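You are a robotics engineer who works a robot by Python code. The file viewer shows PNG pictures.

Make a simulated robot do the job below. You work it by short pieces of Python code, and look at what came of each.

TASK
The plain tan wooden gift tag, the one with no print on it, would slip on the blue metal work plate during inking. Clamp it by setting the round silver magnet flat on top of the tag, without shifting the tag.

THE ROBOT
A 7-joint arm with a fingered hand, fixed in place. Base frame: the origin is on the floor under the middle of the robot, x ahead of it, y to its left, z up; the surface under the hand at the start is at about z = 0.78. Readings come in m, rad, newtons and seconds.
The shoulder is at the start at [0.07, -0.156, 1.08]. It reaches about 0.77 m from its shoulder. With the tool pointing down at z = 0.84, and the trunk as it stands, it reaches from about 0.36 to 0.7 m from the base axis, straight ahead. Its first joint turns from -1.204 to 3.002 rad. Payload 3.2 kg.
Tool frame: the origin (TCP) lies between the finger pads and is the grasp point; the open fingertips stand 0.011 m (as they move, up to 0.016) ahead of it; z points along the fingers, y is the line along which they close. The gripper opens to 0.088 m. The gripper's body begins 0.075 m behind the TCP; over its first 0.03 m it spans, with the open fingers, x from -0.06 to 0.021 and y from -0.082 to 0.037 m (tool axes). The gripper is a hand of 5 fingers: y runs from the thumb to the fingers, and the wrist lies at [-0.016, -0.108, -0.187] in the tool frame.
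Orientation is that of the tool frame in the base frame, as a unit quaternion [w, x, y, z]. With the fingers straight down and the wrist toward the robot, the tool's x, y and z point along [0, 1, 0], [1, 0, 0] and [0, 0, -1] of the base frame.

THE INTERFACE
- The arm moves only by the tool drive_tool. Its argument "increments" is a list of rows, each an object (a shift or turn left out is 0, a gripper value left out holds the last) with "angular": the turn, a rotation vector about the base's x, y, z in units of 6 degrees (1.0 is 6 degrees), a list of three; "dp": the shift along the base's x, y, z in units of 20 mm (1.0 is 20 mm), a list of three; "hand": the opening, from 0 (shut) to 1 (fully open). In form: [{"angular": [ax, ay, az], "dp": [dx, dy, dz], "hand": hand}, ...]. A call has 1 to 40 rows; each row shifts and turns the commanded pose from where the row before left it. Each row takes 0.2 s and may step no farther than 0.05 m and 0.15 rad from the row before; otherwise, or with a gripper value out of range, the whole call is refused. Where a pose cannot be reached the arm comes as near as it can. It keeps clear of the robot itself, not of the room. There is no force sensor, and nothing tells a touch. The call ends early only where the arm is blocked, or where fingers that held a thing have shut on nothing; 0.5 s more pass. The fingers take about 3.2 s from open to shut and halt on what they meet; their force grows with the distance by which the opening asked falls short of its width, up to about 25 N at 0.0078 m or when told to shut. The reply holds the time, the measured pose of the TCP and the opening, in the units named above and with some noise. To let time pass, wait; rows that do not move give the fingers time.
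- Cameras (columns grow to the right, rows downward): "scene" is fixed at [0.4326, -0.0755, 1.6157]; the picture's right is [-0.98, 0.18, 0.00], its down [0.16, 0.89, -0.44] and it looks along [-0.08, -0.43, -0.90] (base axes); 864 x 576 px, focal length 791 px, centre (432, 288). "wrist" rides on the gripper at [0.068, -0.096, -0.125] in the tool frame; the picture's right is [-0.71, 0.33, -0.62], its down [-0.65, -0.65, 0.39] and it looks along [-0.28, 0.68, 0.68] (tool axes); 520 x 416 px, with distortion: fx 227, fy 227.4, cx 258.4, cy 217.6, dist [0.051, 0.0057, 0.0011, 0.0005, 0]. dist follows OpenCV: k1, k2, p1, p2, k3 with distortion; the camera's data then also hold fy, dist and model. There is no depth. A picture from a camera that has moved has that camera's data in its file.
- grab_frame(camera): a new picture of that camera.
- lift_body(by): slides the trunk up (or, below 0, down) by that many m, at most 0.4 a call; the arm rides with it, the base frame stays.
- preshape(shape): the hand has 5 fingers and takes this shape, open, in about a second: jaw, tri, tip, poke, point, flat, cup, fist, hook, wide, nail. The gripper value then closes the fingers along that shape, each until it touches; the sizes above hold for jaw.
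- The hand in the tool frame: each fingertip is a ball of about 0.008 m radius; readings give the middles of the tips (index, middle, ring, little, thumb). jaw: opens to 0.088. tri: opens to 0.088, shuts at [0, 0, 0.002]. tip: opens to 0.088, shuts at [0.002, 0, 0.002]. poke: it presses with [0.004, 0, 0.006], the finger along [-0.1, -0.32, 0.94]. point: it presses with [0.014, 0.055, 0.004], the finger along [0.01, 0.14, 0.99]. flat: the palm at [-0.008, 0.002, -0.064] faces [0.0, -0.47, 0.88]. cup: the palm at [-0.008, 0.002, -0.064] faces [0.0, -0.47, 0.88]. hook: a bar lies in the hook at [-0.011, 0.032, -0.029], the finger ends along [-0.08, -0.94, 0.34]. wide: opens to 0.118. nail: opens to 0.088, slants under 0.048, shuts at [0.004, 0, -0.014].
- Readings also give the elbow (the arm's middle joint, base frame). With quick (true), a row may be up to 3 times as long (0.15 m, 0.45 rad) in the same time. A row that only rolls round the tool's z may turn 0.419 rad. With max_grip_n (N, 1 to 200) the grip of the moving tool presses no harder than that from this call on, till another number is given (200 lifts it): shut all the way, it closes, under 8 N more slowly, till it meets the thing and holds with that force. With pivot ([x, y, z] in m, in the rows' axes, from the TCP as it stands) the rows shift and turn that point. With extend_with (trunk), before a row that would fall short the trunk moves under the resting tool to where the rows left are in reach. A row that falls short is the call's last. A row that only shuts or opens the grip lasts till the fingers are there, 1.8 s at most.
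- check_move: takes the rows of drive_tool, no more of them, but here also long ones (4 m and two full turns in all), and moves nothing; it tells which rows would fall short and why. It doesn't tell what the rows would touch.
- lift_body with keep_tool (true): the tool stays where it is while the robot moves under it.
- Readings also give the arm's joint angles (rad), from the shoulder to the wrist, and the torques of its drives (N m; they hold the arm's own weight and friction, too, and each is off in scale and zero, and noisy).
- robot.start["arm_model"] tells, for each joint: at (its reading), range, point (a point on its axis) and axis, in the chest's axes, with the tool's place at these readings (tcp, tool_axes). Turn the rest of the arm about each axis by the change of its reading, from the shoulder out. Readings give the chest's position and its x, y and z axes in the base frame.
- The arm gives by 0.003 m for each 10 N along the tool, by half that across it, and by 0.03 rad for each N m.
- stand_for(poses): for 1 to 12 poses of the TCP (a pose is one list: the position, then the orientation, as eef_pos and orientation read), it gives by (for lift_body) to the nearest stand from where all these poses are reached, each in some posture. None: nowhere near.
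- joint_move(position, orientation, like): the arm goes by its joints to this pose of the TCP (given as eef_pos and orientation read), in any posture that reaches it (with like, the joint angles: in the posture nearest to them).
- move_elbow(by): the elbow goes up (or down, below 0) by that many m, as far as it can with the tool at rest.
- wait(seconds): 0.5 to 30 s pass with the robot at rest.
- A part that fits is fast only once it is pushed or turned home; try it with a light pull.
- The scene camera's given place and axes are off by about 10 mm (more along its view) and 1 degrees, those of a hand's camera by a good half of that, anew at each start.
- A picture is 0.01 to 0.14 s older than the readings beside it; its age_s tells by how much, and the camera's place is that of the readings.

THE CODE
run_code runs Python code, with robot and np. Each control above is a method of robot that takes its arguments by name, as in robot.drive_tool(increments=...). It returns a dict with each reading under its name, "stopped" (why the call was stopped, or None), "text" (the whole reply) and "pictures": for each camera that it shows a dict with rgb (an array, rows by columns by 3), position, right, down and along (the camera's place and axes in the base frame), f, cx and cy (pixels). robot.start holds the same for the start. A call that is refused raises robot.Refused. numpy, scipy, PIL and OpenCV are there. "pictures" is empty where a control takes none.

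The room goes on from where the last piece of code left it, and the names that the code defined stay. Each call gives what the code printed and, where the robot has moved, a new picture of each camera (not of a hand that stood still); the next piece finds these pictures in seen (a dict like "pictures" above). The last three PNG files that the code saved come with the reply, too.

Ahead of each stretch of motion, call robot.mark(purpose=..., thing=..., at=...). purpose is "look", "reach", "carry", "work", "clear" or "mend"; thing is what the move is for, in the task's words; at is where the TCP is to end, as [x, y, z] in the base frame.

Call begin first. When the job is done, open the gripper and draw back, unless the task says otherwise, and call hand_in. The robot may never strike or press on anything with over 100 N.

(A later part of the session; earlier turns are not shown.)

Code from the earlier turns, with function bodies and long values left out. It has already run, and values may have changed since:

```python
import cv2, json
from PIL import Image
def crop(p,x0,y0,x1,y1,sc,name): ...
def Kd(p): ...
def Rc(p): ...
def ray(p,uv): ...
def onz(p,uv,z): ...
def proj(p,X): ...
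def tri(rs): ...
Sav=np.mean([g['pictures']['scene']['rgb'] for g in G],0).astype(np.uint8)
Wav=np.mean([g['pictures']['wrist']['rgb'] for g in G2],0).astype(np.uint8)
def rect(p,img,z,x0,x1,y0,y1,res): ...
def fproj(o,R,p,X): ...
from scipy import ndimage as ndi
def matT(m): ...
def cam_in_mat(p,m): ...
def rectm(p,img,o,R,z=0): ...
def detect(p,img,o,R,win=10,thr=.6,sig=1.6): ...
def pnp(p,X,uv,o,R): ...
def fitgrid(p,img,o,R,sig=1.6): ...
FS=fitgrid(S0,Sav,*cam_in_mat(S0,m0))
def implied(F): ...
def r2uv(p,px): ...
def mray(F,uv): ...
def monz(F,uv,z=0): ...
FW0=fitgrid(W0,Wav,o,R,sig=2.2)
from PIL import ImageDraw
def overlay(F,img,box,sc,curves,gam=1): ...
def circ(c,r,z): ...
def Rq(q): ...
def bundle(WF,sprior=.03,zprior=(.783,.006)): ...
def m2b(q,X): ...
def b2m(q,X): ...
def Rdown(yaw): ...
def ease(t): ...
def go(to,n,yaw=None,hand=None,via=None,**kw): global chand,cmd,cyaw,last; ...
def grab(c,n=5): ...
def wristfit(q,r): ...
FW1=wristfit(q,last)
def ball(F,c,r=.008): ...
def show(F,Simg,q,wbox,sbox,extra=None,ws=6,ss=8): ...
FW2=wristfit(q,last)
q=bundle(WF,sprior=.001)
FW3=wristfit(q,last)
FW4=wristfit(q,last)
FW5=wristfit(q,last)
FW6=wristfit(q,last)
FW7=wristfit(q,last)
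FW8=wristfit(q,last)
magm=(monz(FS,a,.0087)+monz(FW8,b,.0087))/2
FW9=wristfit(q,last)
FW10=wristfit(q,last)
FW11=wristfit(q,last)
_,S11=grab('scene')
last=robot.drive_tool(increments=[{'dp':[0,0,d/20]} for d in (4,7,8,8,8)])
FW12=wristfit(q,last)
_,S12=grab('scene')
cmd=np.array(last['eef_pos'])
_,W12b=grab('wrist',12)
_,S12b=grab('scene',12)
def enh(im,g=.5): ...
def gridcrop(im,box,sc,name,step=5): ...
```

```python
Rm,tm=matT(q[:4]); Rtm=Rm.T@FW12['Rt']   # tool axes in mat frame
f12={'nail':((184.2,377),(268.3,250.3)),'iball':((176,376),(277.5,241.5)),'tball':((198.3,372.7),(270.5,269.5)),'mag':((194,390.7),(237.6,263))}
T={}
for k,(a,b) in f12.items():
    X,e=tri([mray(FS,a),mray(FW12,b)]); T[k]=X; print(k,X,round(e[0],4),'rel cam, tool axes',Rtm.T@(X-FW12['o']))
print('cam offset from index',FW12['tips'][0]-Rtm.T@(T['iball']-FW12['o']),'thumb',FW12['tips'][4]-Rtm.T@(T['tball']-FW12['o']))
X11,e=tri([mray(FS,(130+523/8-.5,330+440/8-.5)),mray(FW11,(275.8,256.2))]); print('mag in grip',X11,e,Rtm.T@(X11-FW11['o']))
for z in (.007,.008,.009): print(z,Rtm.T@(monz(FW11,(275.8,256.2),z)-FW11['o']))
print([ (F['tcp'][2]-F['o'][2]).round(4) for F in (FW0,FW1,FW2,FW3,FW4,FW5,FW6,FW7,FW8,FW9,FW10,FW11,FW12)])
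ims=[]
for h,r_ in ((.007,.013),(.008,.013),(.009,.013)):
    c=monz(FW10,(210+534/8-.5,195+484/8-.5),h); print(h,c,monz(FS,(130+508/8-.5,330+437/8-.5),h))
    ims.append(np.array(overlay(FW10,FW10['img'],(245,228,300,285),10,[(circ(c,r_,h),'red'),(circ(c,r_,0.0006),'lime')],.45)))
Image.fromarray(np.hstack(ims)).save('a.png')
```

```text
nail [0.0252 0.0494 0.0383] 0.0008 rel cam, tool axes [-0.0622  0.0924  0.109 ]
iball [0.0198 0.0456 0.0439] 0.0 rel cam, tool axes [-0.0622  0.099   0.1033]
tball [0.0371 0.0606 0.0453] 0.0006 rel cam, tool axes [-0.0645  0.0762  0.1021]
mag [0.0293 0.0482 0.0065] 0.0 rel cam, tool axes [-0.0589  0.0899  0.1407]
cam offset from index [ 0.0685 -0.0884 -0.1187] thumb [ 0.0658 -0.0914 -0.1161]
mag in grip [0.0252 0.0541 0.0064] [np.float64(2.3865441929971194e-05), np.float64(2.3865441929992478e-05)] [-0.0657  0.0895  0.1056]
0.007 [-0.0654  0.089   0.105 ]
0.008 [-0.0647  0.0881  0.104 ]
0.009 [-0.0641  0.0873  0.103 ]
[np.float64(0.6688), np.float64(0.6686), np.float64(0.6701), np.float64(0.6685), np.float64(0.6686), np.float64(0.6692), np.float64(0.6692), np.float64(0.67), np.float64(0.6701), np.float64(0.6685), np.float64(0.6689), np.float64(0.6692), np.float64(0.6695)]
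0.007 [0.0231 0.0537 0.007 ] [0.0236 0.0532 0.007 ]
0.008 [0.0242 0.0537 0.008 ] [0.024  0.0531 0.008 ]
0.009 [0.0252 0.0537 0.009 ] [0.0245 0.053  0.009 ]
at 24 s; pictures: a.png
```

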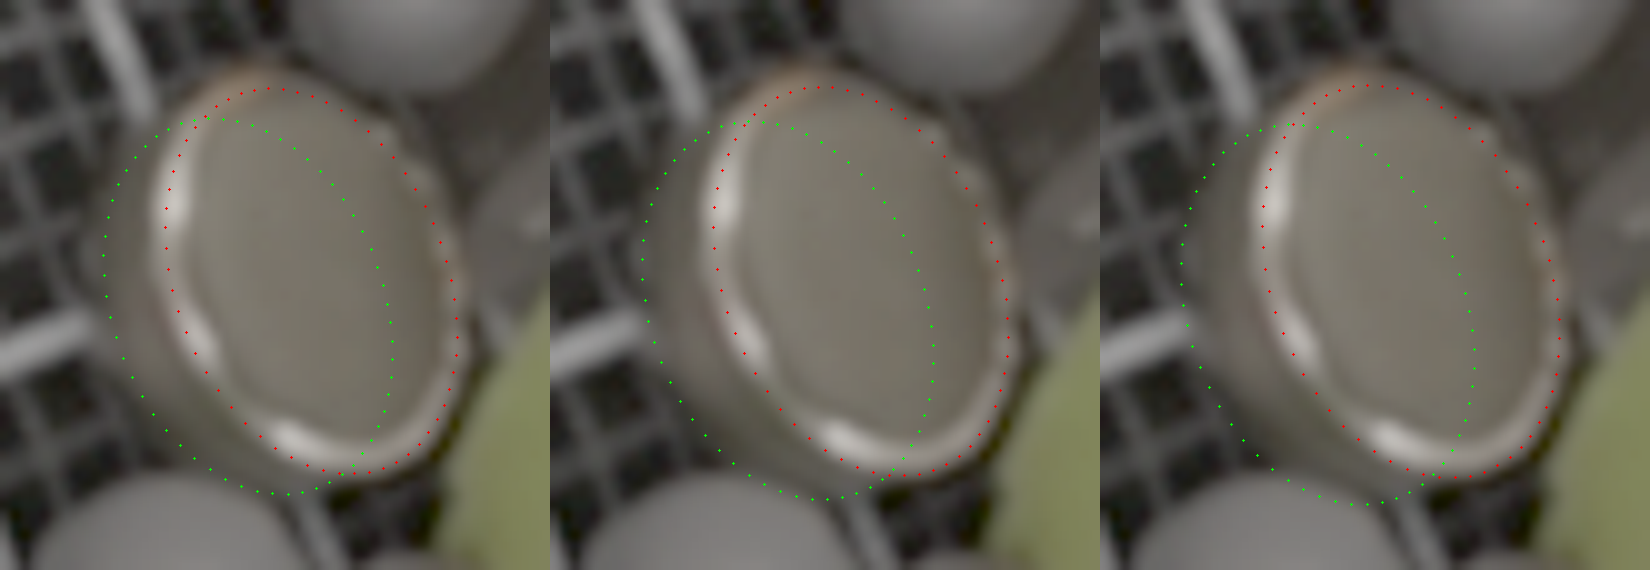

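```python
magm=monz(FW12,(237.6,263),.007); magm[2]=0
d=FW12['Rt']@np.array([.005,.0008,0]); d[2]=0
robot.mark(purpose='mend',thing='round silver magnet',at=list(cmd+d+[0,0,-.038]))
r=go(cmd+d+[0,0,-.0385],11,hand=.42,via=[cmd+d+[0,0,-.004],cmd+d+[0,0,-.018]])
FW13=wristfit(q,last); _,S13=grab('scene')
print(Rtm.T@(magm-FW13['o']))
gridcrop(enh(FW13['img']),(232,205,312,300),12,'a.png')
gridcrop(enh(S13),(150,360,240,412),12,'b.png')
```

```text
clock: 26.6
eef_pos: [0.628, -0.4105, 0.7813]
orientation: [-0.001, 0.766, 0.643, -0.002]
opening: 0.0367
shape: nail
fingertips: [[0.0038, 0.0259, -0.0141], [-0.0102, -0.0003, -0.0405], [-0.0287, -0.006, -0.0463], [-0.0419, -0.0072, -0.0533], [0.002, -0.0266, -0.0134]]
joint angles: [1.658, 0.148, -0.887, 0.848, -1.527, 0.696, 2.089]
joint torques: [10.09, -0.54, -3.53, -3.84, 0.23, -0.1, 0.01]
elbow: [0.313, -0.2128, 1.0855]
joints allow a turn about the tool's z of: [0.524, -0.349]
trunk travel left (down, up): [-0.705, 0.135]
chest position: [0.0003, -0.001, 1.0801]
chest axes: [[1.0, 0.0, -0.0004], [0.0, 1.0, 0.0012], [0.0004, -0.0012, 1.0]]
9 9 0.2030336742300337
pred [0.1395 0.0469 0.1122] fit [0.1385 0.047  0.1121] cam in tool [ 0.0674 -0.0969 -0.1245]
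[-0.0631  0.0891  0.1118]
at 27 s; pictures: scene, wrist, a.png, b.png
```

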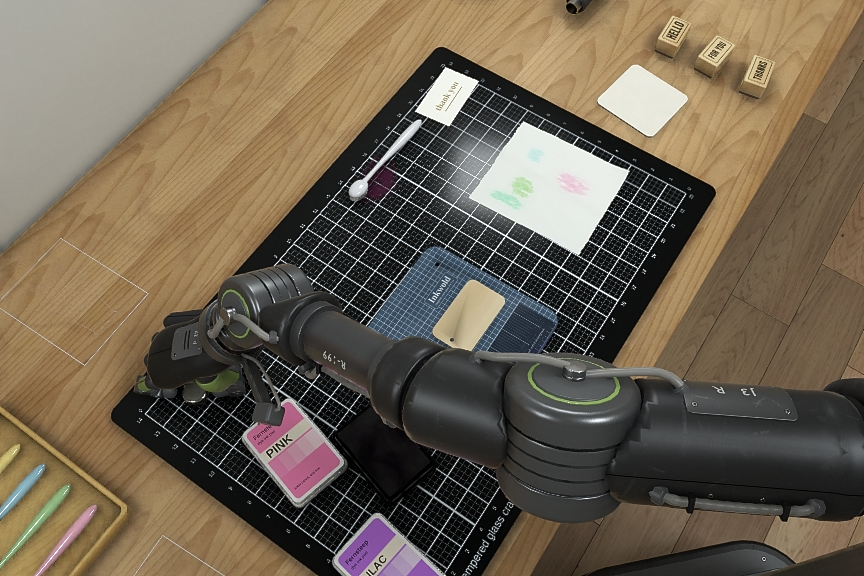

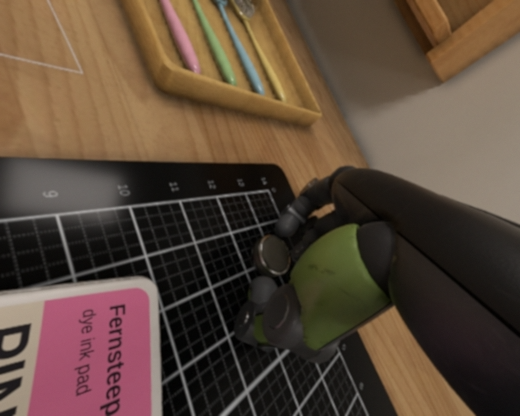

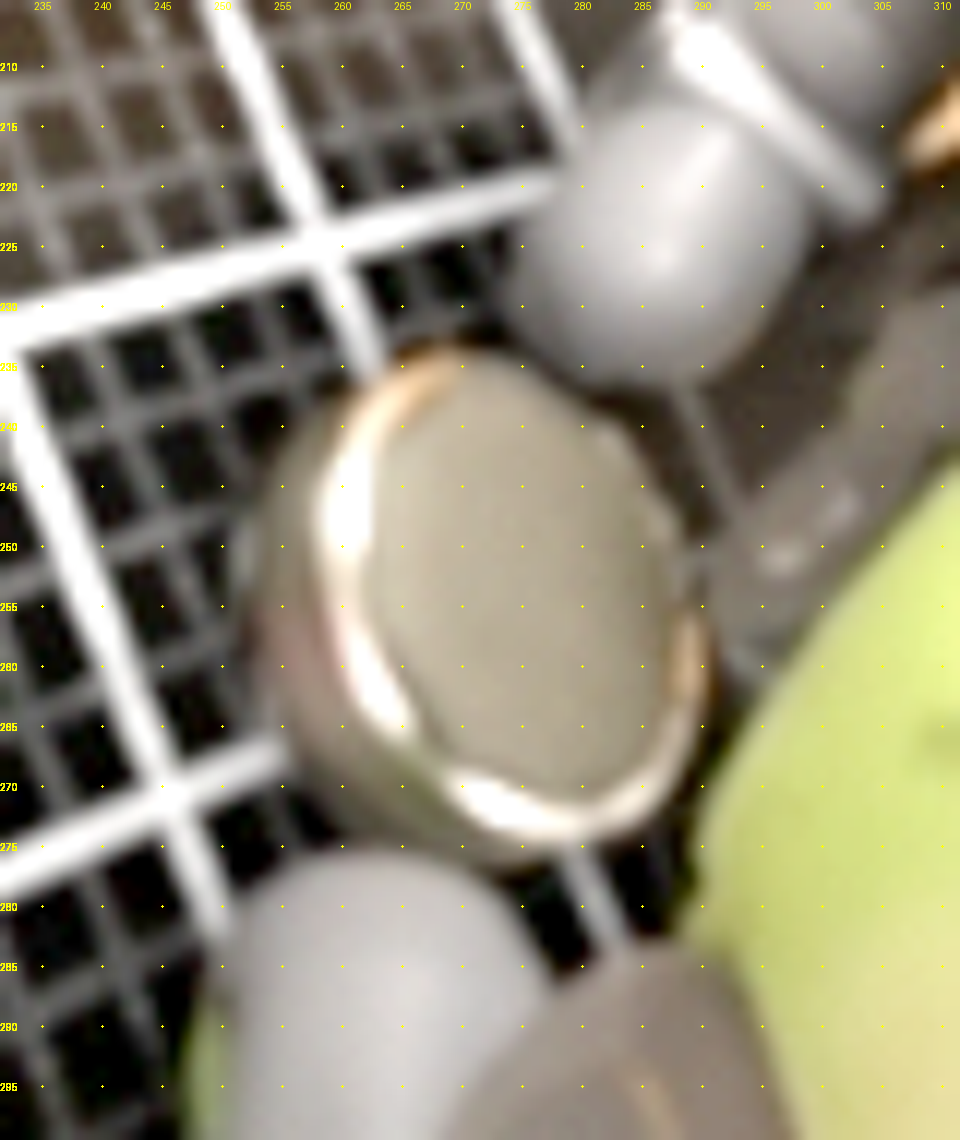

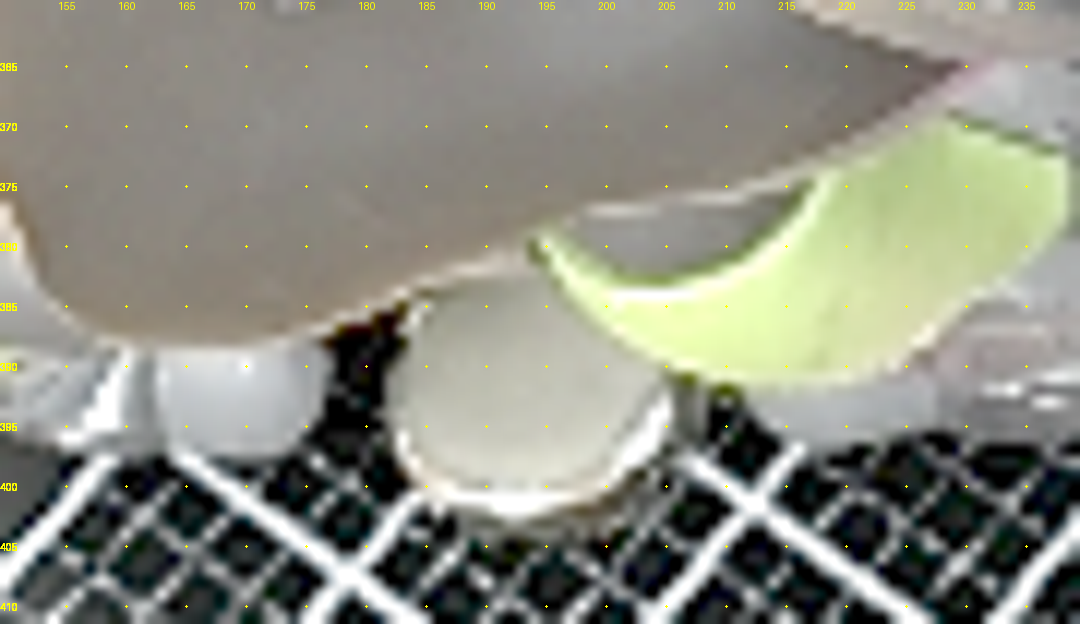

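```python
for a,b in (((161.5,382),(278,220)),((215,377),(258.5,291))):
    X,e=tri([mray(FS,a),mray(FW12,b)]); print(Rtm.T@(X-FW12['o']),e[0])
robot.mark(purpose='reach',thing='round silver magnet',at=[.628,-.4105,.781])
last=robot.drive_tool(increments=[{'hand':0.0},{'hand':0.0}],max_grip_n=5); chand=0
print(last['text'])
FW14=wristfit(q,last); _,S14=grab('scene')
gridcrop(enh(FW14['img']),(232,205,312,300),12,'a.png')
gridcrop(enh(S14),(150,360,240,412),12,'b.png')
```

```text
[-0.0548  0.1123  0.1007] 8.088639635762e-05
[-0.058   0.0565  0.0963] 2.992897486158714e-06
clock: 28.1
eef_pos: [0.6283, -0.4109, 0.7812]
orientation: [-0.001, 0.766, 0.643, -0.002]
opening: 0.0219
shape: nail
fingertips: [[0.0036, 0.0173, -0.0138], [-0.0101, -0.0019, -0.0437], [-0.028, -0.0041, -0.0513], [-0.0402, -0.0068, -0.0557], [0.0028, -0.021, -0.0136]]
joint angles: [1.658, 0.148, -0.887, 0.852, -1.525, 0.695, 2.086]
joint torques: [10.2, -0.86, -3.26, -3.52, 0.35, -0.23, -0.01]
elbow: [0.313, -0.2128, 1.0855]
joints allow a turn about the tool's z of: [0.524, -0.349]
trunk travel left (down, up): [-0.705, 0.135]
chest position: [0.0003, -0.0009, 1.08]
chest axes: [[1.0, 0.0, -0.0003], [0.0, 1.0, 0.0011], [0.0003, -0.0011, 1.0]]
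9 9 0.20281007323649564
pred [0.1397 0.0454 0.1113] fit [0.1392 0.0467 0.1116] cam in tool [ 0.0692 -0.0966 -0.1237]
at 28 s; pictures: scene, wrist, a.png, b.png
```

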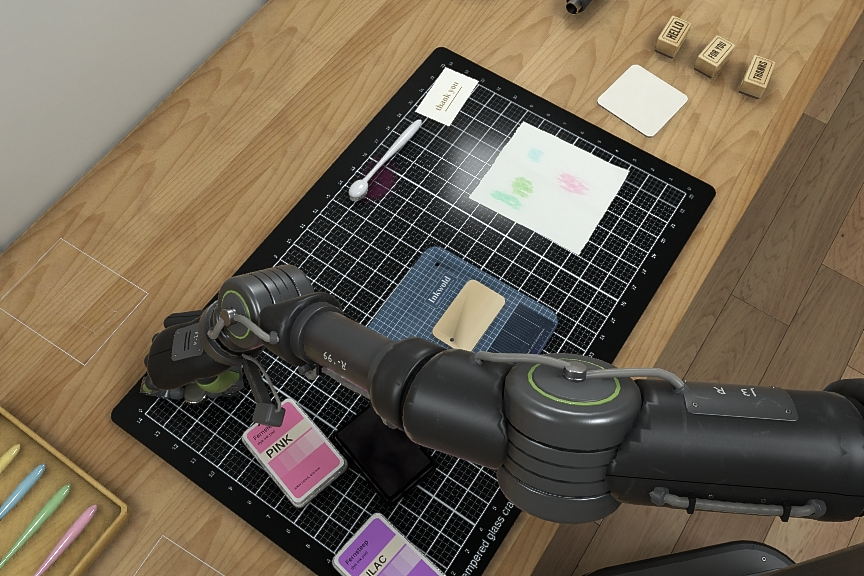

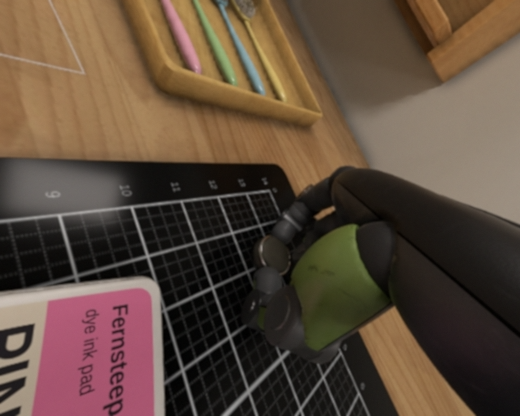

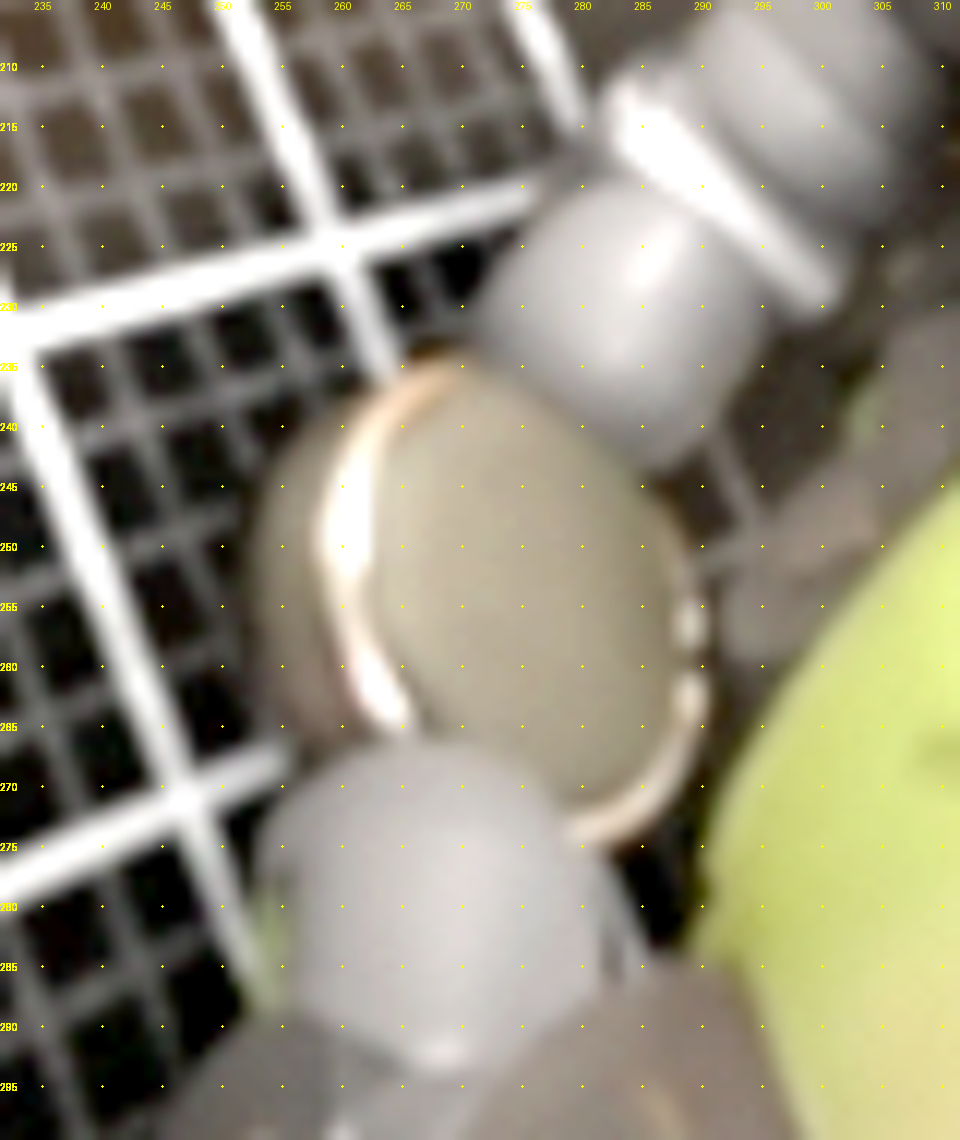

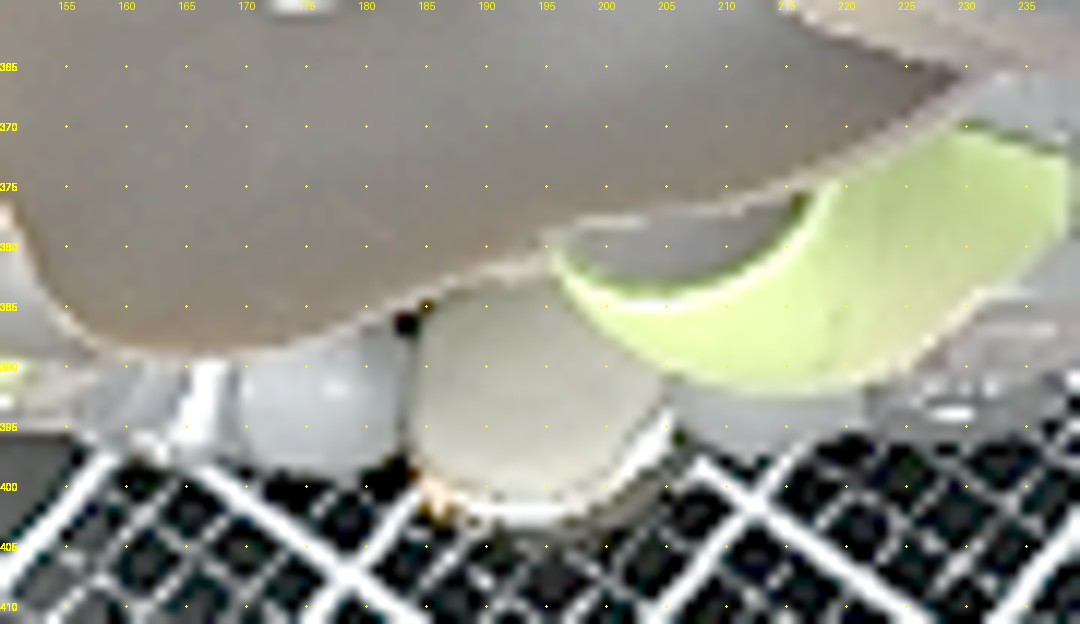

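```python
robot.mark(purpose='carry',thing='round silver magnet',at=[0.319,-0.443,0.787])
last=robot.drive_tool(increments=[{'dp':[0,0,d/20]} for d in (2,2,2,2)]); cmd=cmd+[0,0,.008]
print(last['text'])
FW15=wristfit(q,last); _,S15=grab('scene')
gridcrop(enh(FW15['img']),(232,205,312,300),12,'a.png')
gridcrop(enh(S15),(150,360,240,412),12,'b.png')
```

```text
clock: 29.2
eef_pos: [0.6277, -0.411, 0.7858]
orientation: [-0.001, 0.766, 0.643, -0.003]
opening: 0.0212
shape: nail
fingertips: [[0.0044, 0.019, -0.0126], [-0.0104, -0.0012, -0.0481], [-0.0278, -0.0037, -0.0543], [-0.0419, -0.0063, -0.0592], [0.0028, -0.021, -0.0136]]
joint angles: [1.672, 0.143, -0.895, 0.857, -1.534, 0.705, 2.094]
joint torques: [11.78, -0.18, -3.91, -4.24, 0.39, -0.19, 0.05]
elbow: [0.3127, -0.2147, 1.0881]
joints allow a turn about the tool's z of: [0.524, -0.349]
trunk travel left (down, up): [-0.705, 0.135]
chest position: [0.0009, -0.0024, 1.0795]
chest axes: [[1.0, 0.0, -0.0012], [0.0, 1.0, 0.0015], [0.0012, -0.0015, 1.0]]
9 9 0.17507406740953277
pred [0.139  0.0464 0.1176] fit [0.1376 0.0464 0.1175] cam in tool [ 0.068  -0.0962 -0.1254]
at 29 s; pictures: scene, wrist, a.png, b.png
```

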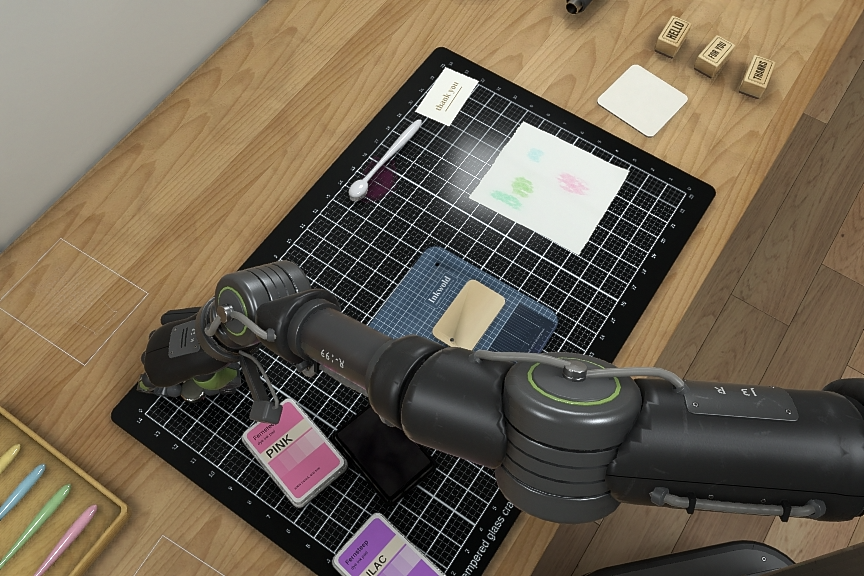

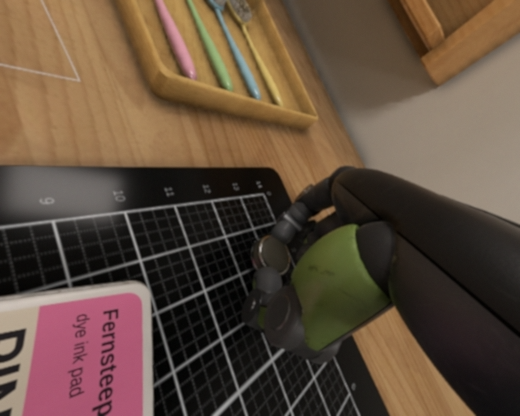

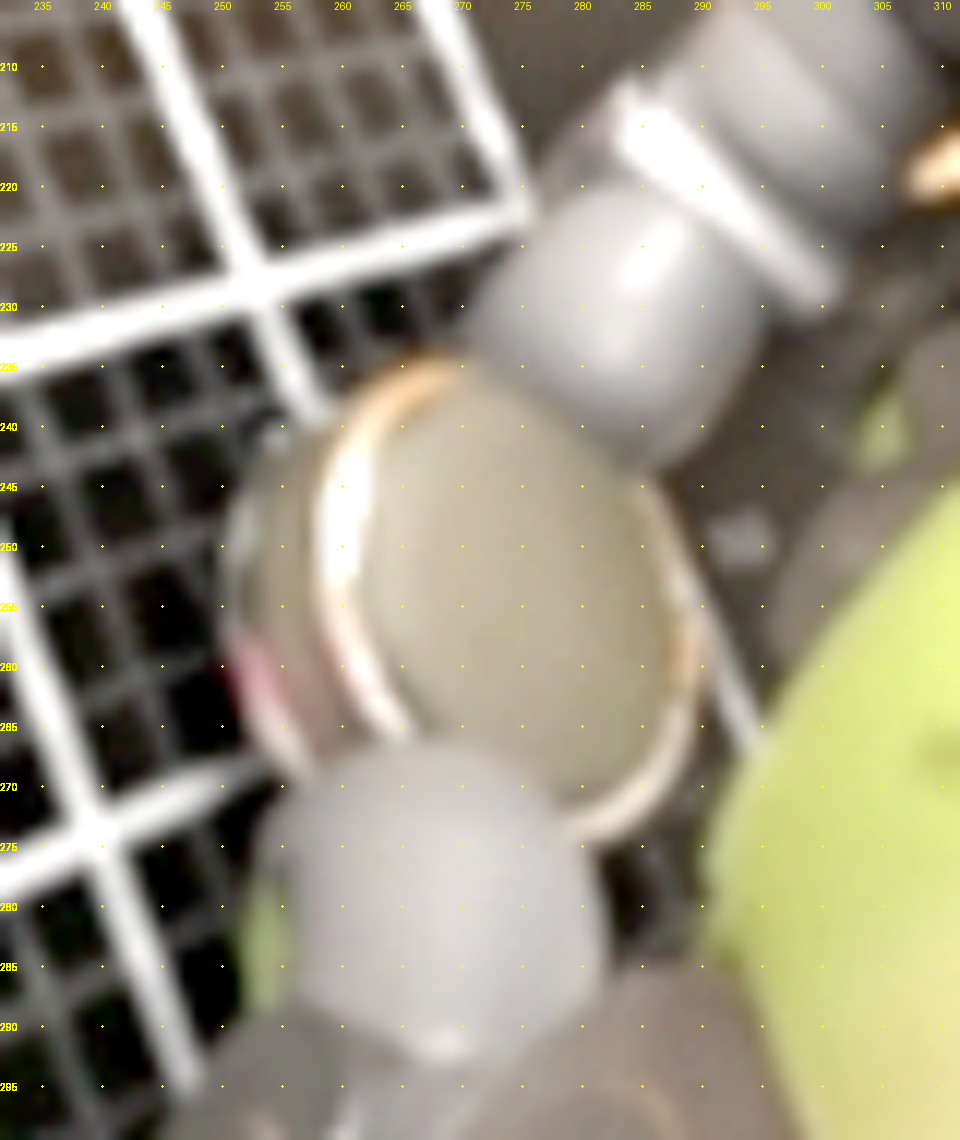

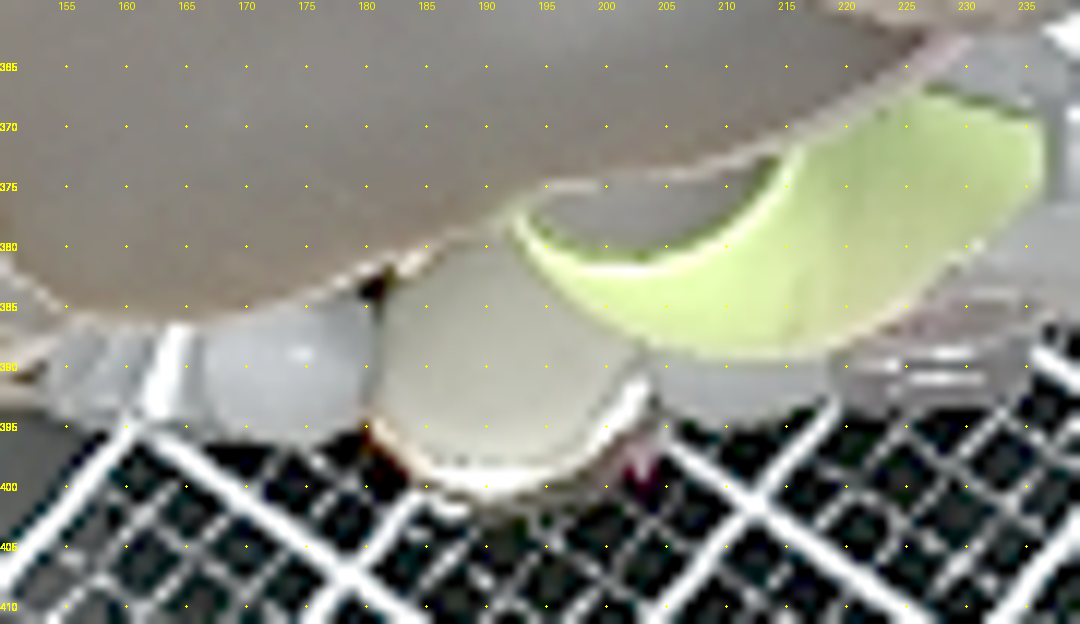

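```python
tgt=np.array([.318,-.4444,cmd[2]+.028])
print(robot.check_move(increments=[{'dp':[0,0,1.5]},{'dp':list((tgt-cmd-[0,0,.03])/.02)},{'dp':[0,0,-1.5]}])['text'])
robot.mark(purpose='carry',thing='round silver magnet',at=[0.318,-0.4444,0.787])
r=go(tgt,22,via=[cmd+[0,0,.05],cmd+[-.03,-.012,.045],tgt+[.05,0,.02]])
FW16=wristfit(q,last); _,S16=grab('scene')
gridcrop(enh(FW16['img']),(232,205,312,300),12,'a.png')
crop(FW16['img'],0,0,520,416,2,'b.png')
crop(S16,380,230,580,400,5,'c.png')
```

```text
every row is in reach
fingertips at the last pose, as now bent (base frame): [[0.337, -0.444, 0.797], [0.315, -0.454, 0.832], [0.309, -0.471, 0.838], [0.305, -0.485, 0.843], [0.299, -0.439, 0.798]]
clock: 34.1
eef_pos: [0.3165, -0.4444, 0.8152]
orientation: [-0.001, 0.766, 0.643, -0.002]
opening: 0.0212
shape: nail
fingertips: [[0.0044, 0.019, -0.0126], [-0.0104, -0.0012, -0.0481], [-0.0278, -0.0037, -0.0543], [-0.0419, -0.0063, -0.0592], [0.0028, -0.021, -0.0136]]
joint angles: [2.201, 0.188, -1.079, 2.103, -1.216, 1.08, 0.892]
joint torques: [5.79, -4.0, -4.03, -2.86, 0.56, 0.36, 0.07]
elbow: [0.2721, -0.2281, 1.2086]
joints allow a turn about the tool's z of: [4.189, -5.236]
trunk travel left (down, up): [-0.705, 0.135]
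chest position: [0.0003, -0.0026, 1.0791]
chest axes: [[1.0, 0.0, -0.0004], [0.0, 1.0, 0.0017], [0.0004, -0.0017, 1.0]]
64 63 0.13702142650311344
pred [0.3356 0.2905 0.146 ] fit [0.3338 0.2903 0.1464] cam in tool [ 0.0673 -0.0961 -0.1244]
at 34 s; pictures: scene, wrist, a.png, b.png, c.png
```

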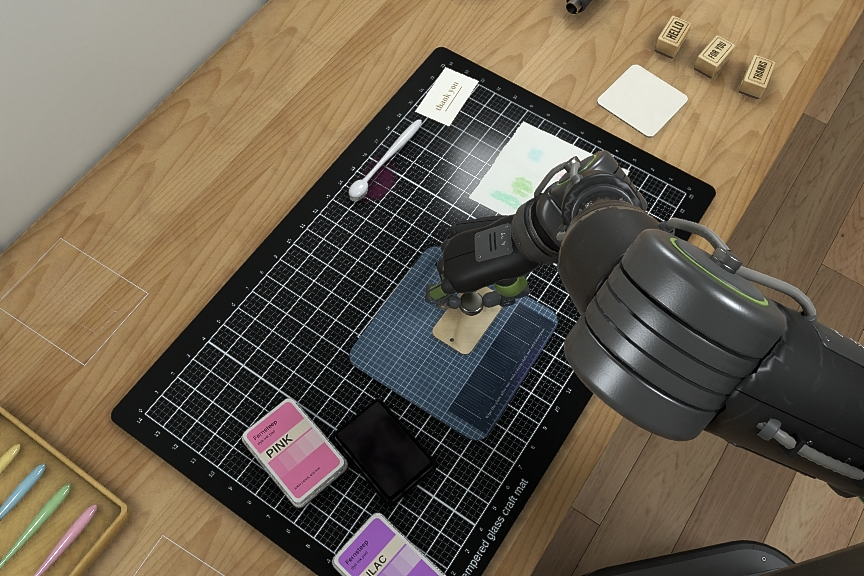

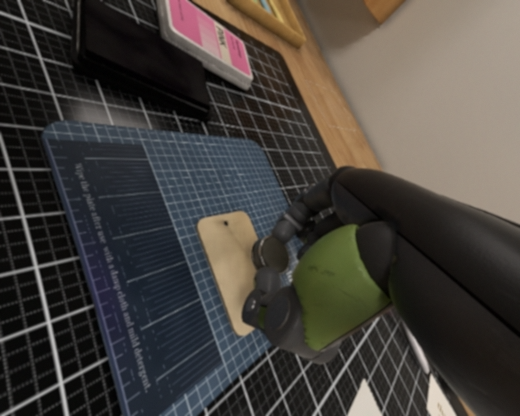

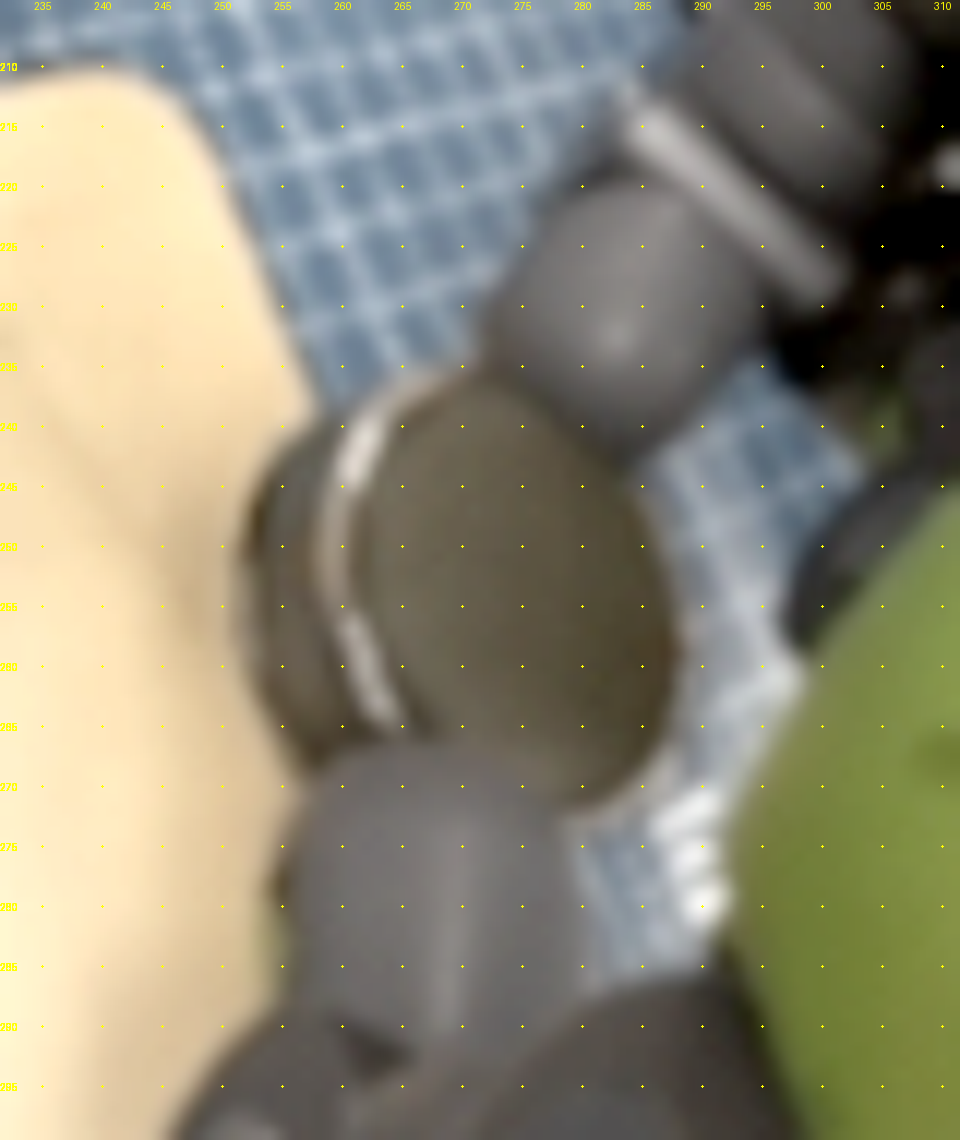

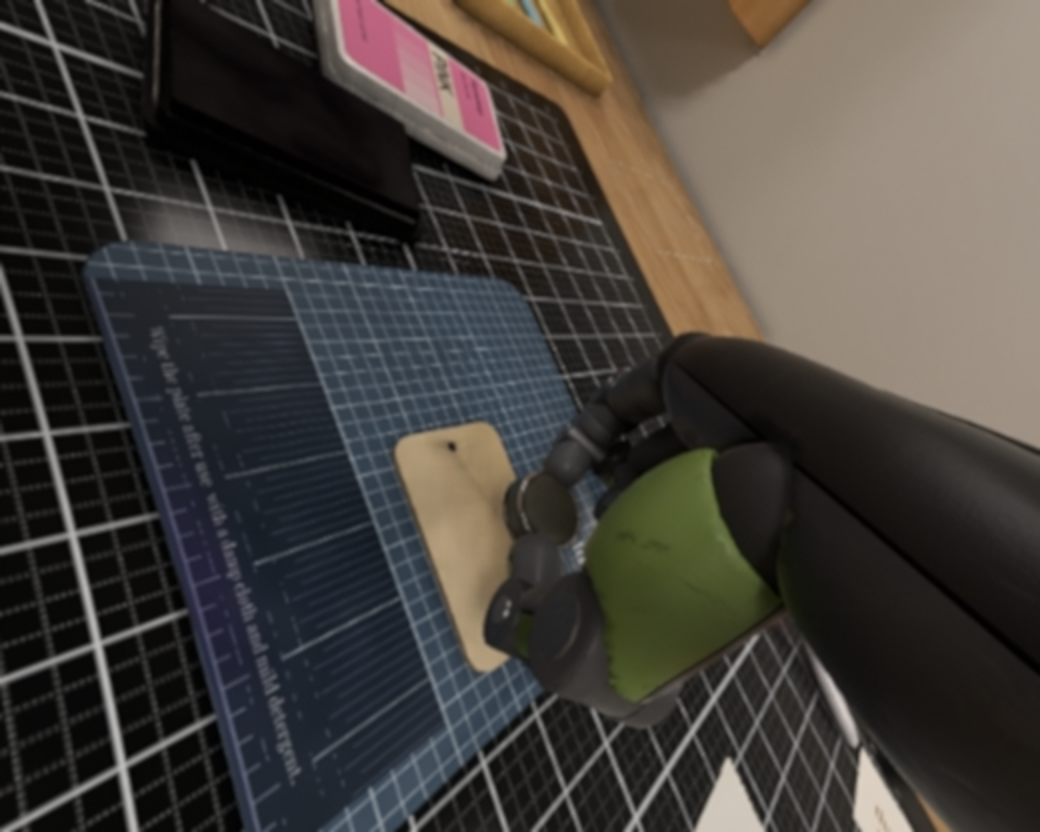

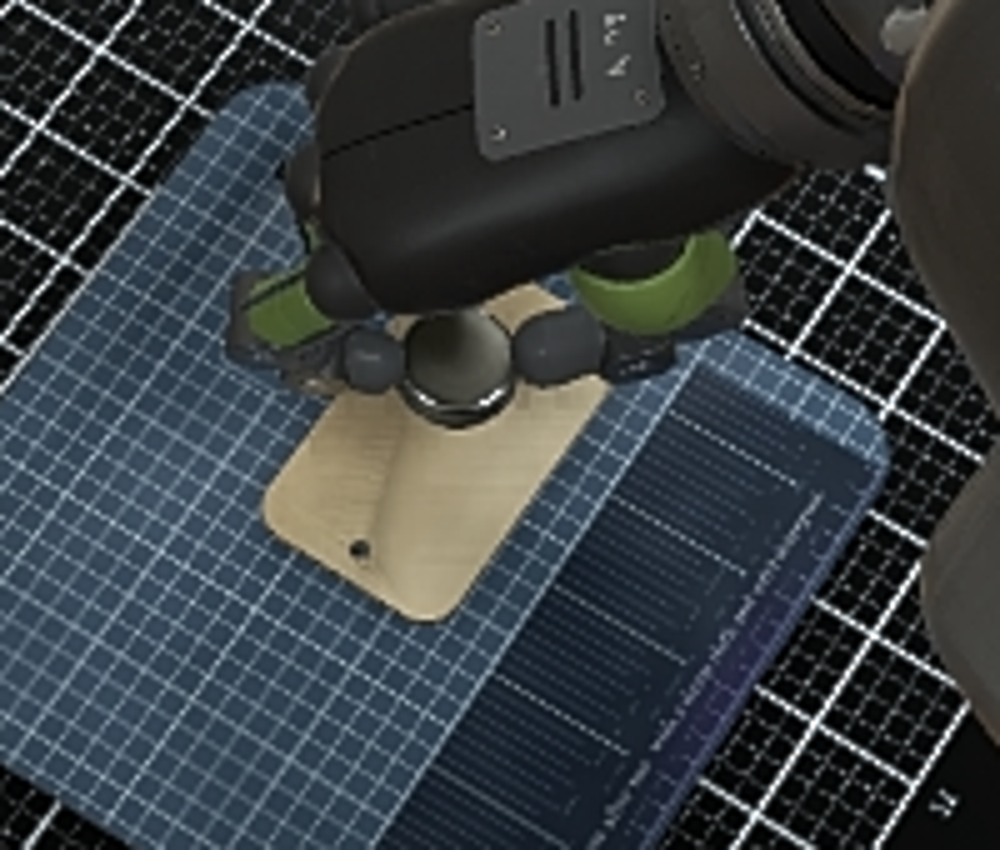

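```python
def patch(F,img,a0,a1,b0,b1,z,res=.0003):
    A,B=np.meshgrid(np.arange(a0,a1,res),np.arange(b1,b0,-res))
    uv=fproj(F['o'],F['R'],F['p'],np.stack([A.ravel(),B.ravel(),np.full(A.size,z)],1)).astype(np.float32).reshape(A.shape+(2,))
    return cv2.remap(img,uv[...,0],uv[...,1],cv2.INTER_CUBIC)
def hp(x): x=x.astype(float).mean(2); return ndi.gaussian_filter(x,2)-ndi.gaussian_filter(x,10)
for name,box in (('plate',(.2,.26,.19,.238)),('hole',(.218,.233,.2505,.262)),('tag end',(.195,.256,.242,.27)),('mat',(.325,.35,.19,.27))):
    zs=np.arange(-.002,.010,.0002)
    c=[np.corrcoef(hp(patch(FS,Sav,*box,z)).ravel(),hp(patch(FW16,FW16['img'],*box,z)).ravel())[0,1] for z in zs]
    print(name,round(zs[np.argmax(c)],4),round(max(c),3))
box=(.185,.27,.235,.345)
Image.fromarray(np.hstack([patch(F,im,*box,.005,.00015) for F,im in((FS,Sav),(FW16,FW16['img']),(FW0,Wav))])).save('a.png')
# held magnet: bottom centre in camera frame from the pick
mb=FW14['R'].T@(np.r_[monz(FW14,(274.2,254.5),.007)[:2],0]-FW14['o']); mn=FW14['R'].T@np.array([0,0,1.])
print('magnet bottom',FW16['o']+FW16['R']@mb,'normal',FW16['R']@mn, 'at 15',FW15['o']+FW15['R']@mb)
gridcrop(FW16['img'],(190,200,270,280),12,'b.png')
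```

```text
plate 0.0036 0.885
hole 0.006 0.961
tag end 0.006 0.806
mat 0.0 0.823
magnet bottom [0.2254 0.292  0.0345] normal [-0.0032 -0.002   1.    ] at 15 [0.0288 0.0481 0.0059]
at 34 s; pictures: a.png, b.png
```

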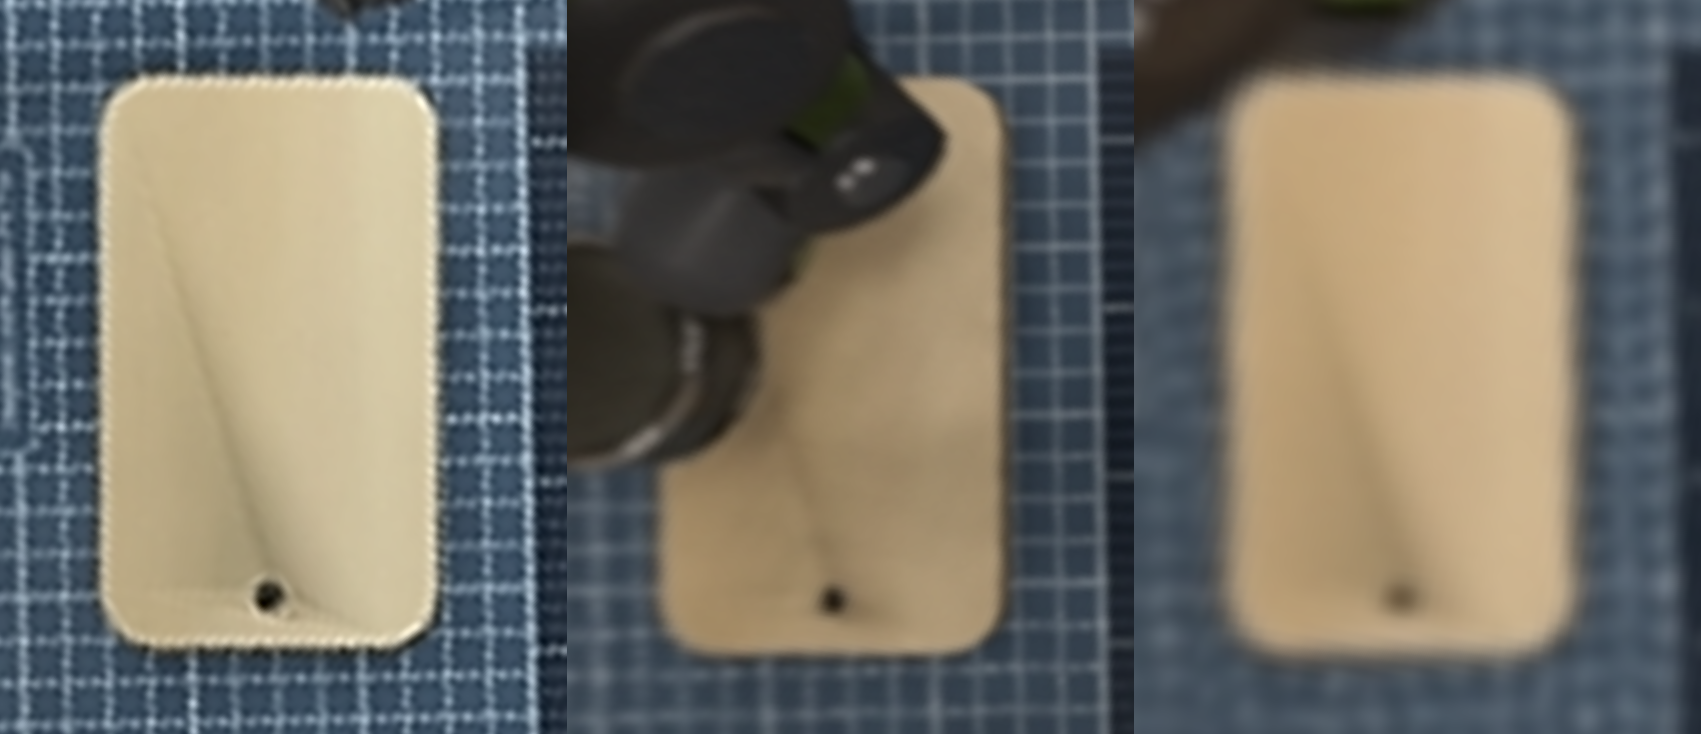

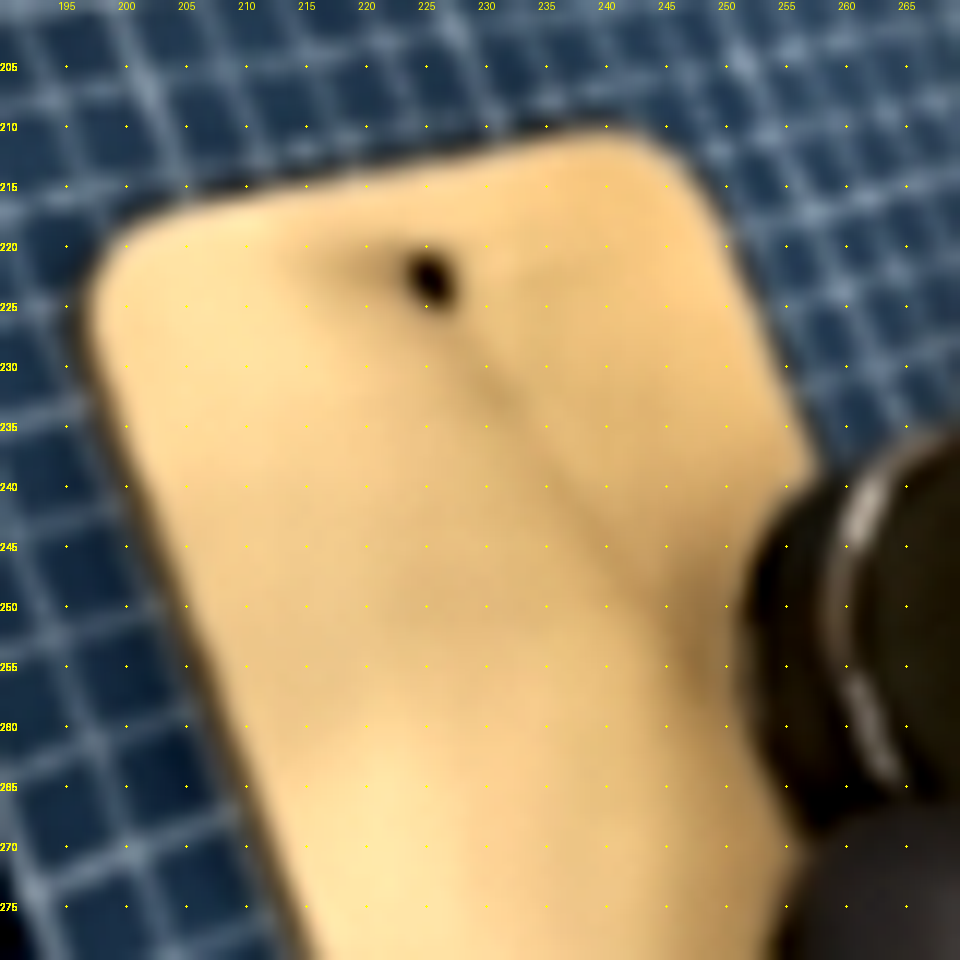

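```python
robot.mark(purpose='carry',thing='round silver magnet',at=list(cmd+[.0005,.0005,-.027]))
r=go(cmd+[.0005,.0005,-.0265],9,via=[cmd+[.0005,.0005,-.02]])
FW17=wristfit(q,last); _,S17=grab('scene')
print('magnet bottom if unmoved',FW17['o']+FW17['R']@mb)
gridcrop(enh(FW17['img']),(232,205,312,300),12,'a.png')
Image.fromarray(np.hstack([patch(F,im,*box,.0062,.00015) for F,im in((FS,Sav),(FS,S17),(FW17,FW17['img']))])).save('b.png')
```

```text
clock: 36.2
eef_pos: [0.3187, -0.444, 0.7893]
orientation: [-0.001, 0.766, 0.643, -0.002]
opening: 0.0212
shape: nail
fingertips: [[0.0044, 0.019, -0.0126], [-0.0104, -0.0012, -0.0481], [-0.0278, -0.0033, -0.0542], [-0.0419, -0.0063, -0.0592], [0.0028, -0.021, -0.0136]]
joint angles: [2.149, 0.248, -1.014, 2.07, -1.147, 1.059, 0.831]
joint torques: [5.97, -3.84, -3.9, -2.61, 0.5, 0.45, -0.01]
elbow: [0.2758, -0.2419, 1.1958]
joints allow a turn about the tool's z of: [4.189, -5.236]
trunk travel left (down, up): [-0.705, 0.135]
chest position: [0.0003, -0.0026, 1.0791]
chest axes: [[1.0, 0.0, -0.0004], [0.0, 1.0, 0.0018], [0.0004, -0.0018, 1.0]]
57 57 0.16781104431019045
pred [0.3353 0.2886 0.1185] fit [0.3332 0.289  0.1197] cam in tool [ 0.0679 -0.0969 -0.1228]
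magnet bottom if unmoved [0.2248 0.2908 0.0078]
at 36 s; pictures: scene, wrist, a.png, b.png
```

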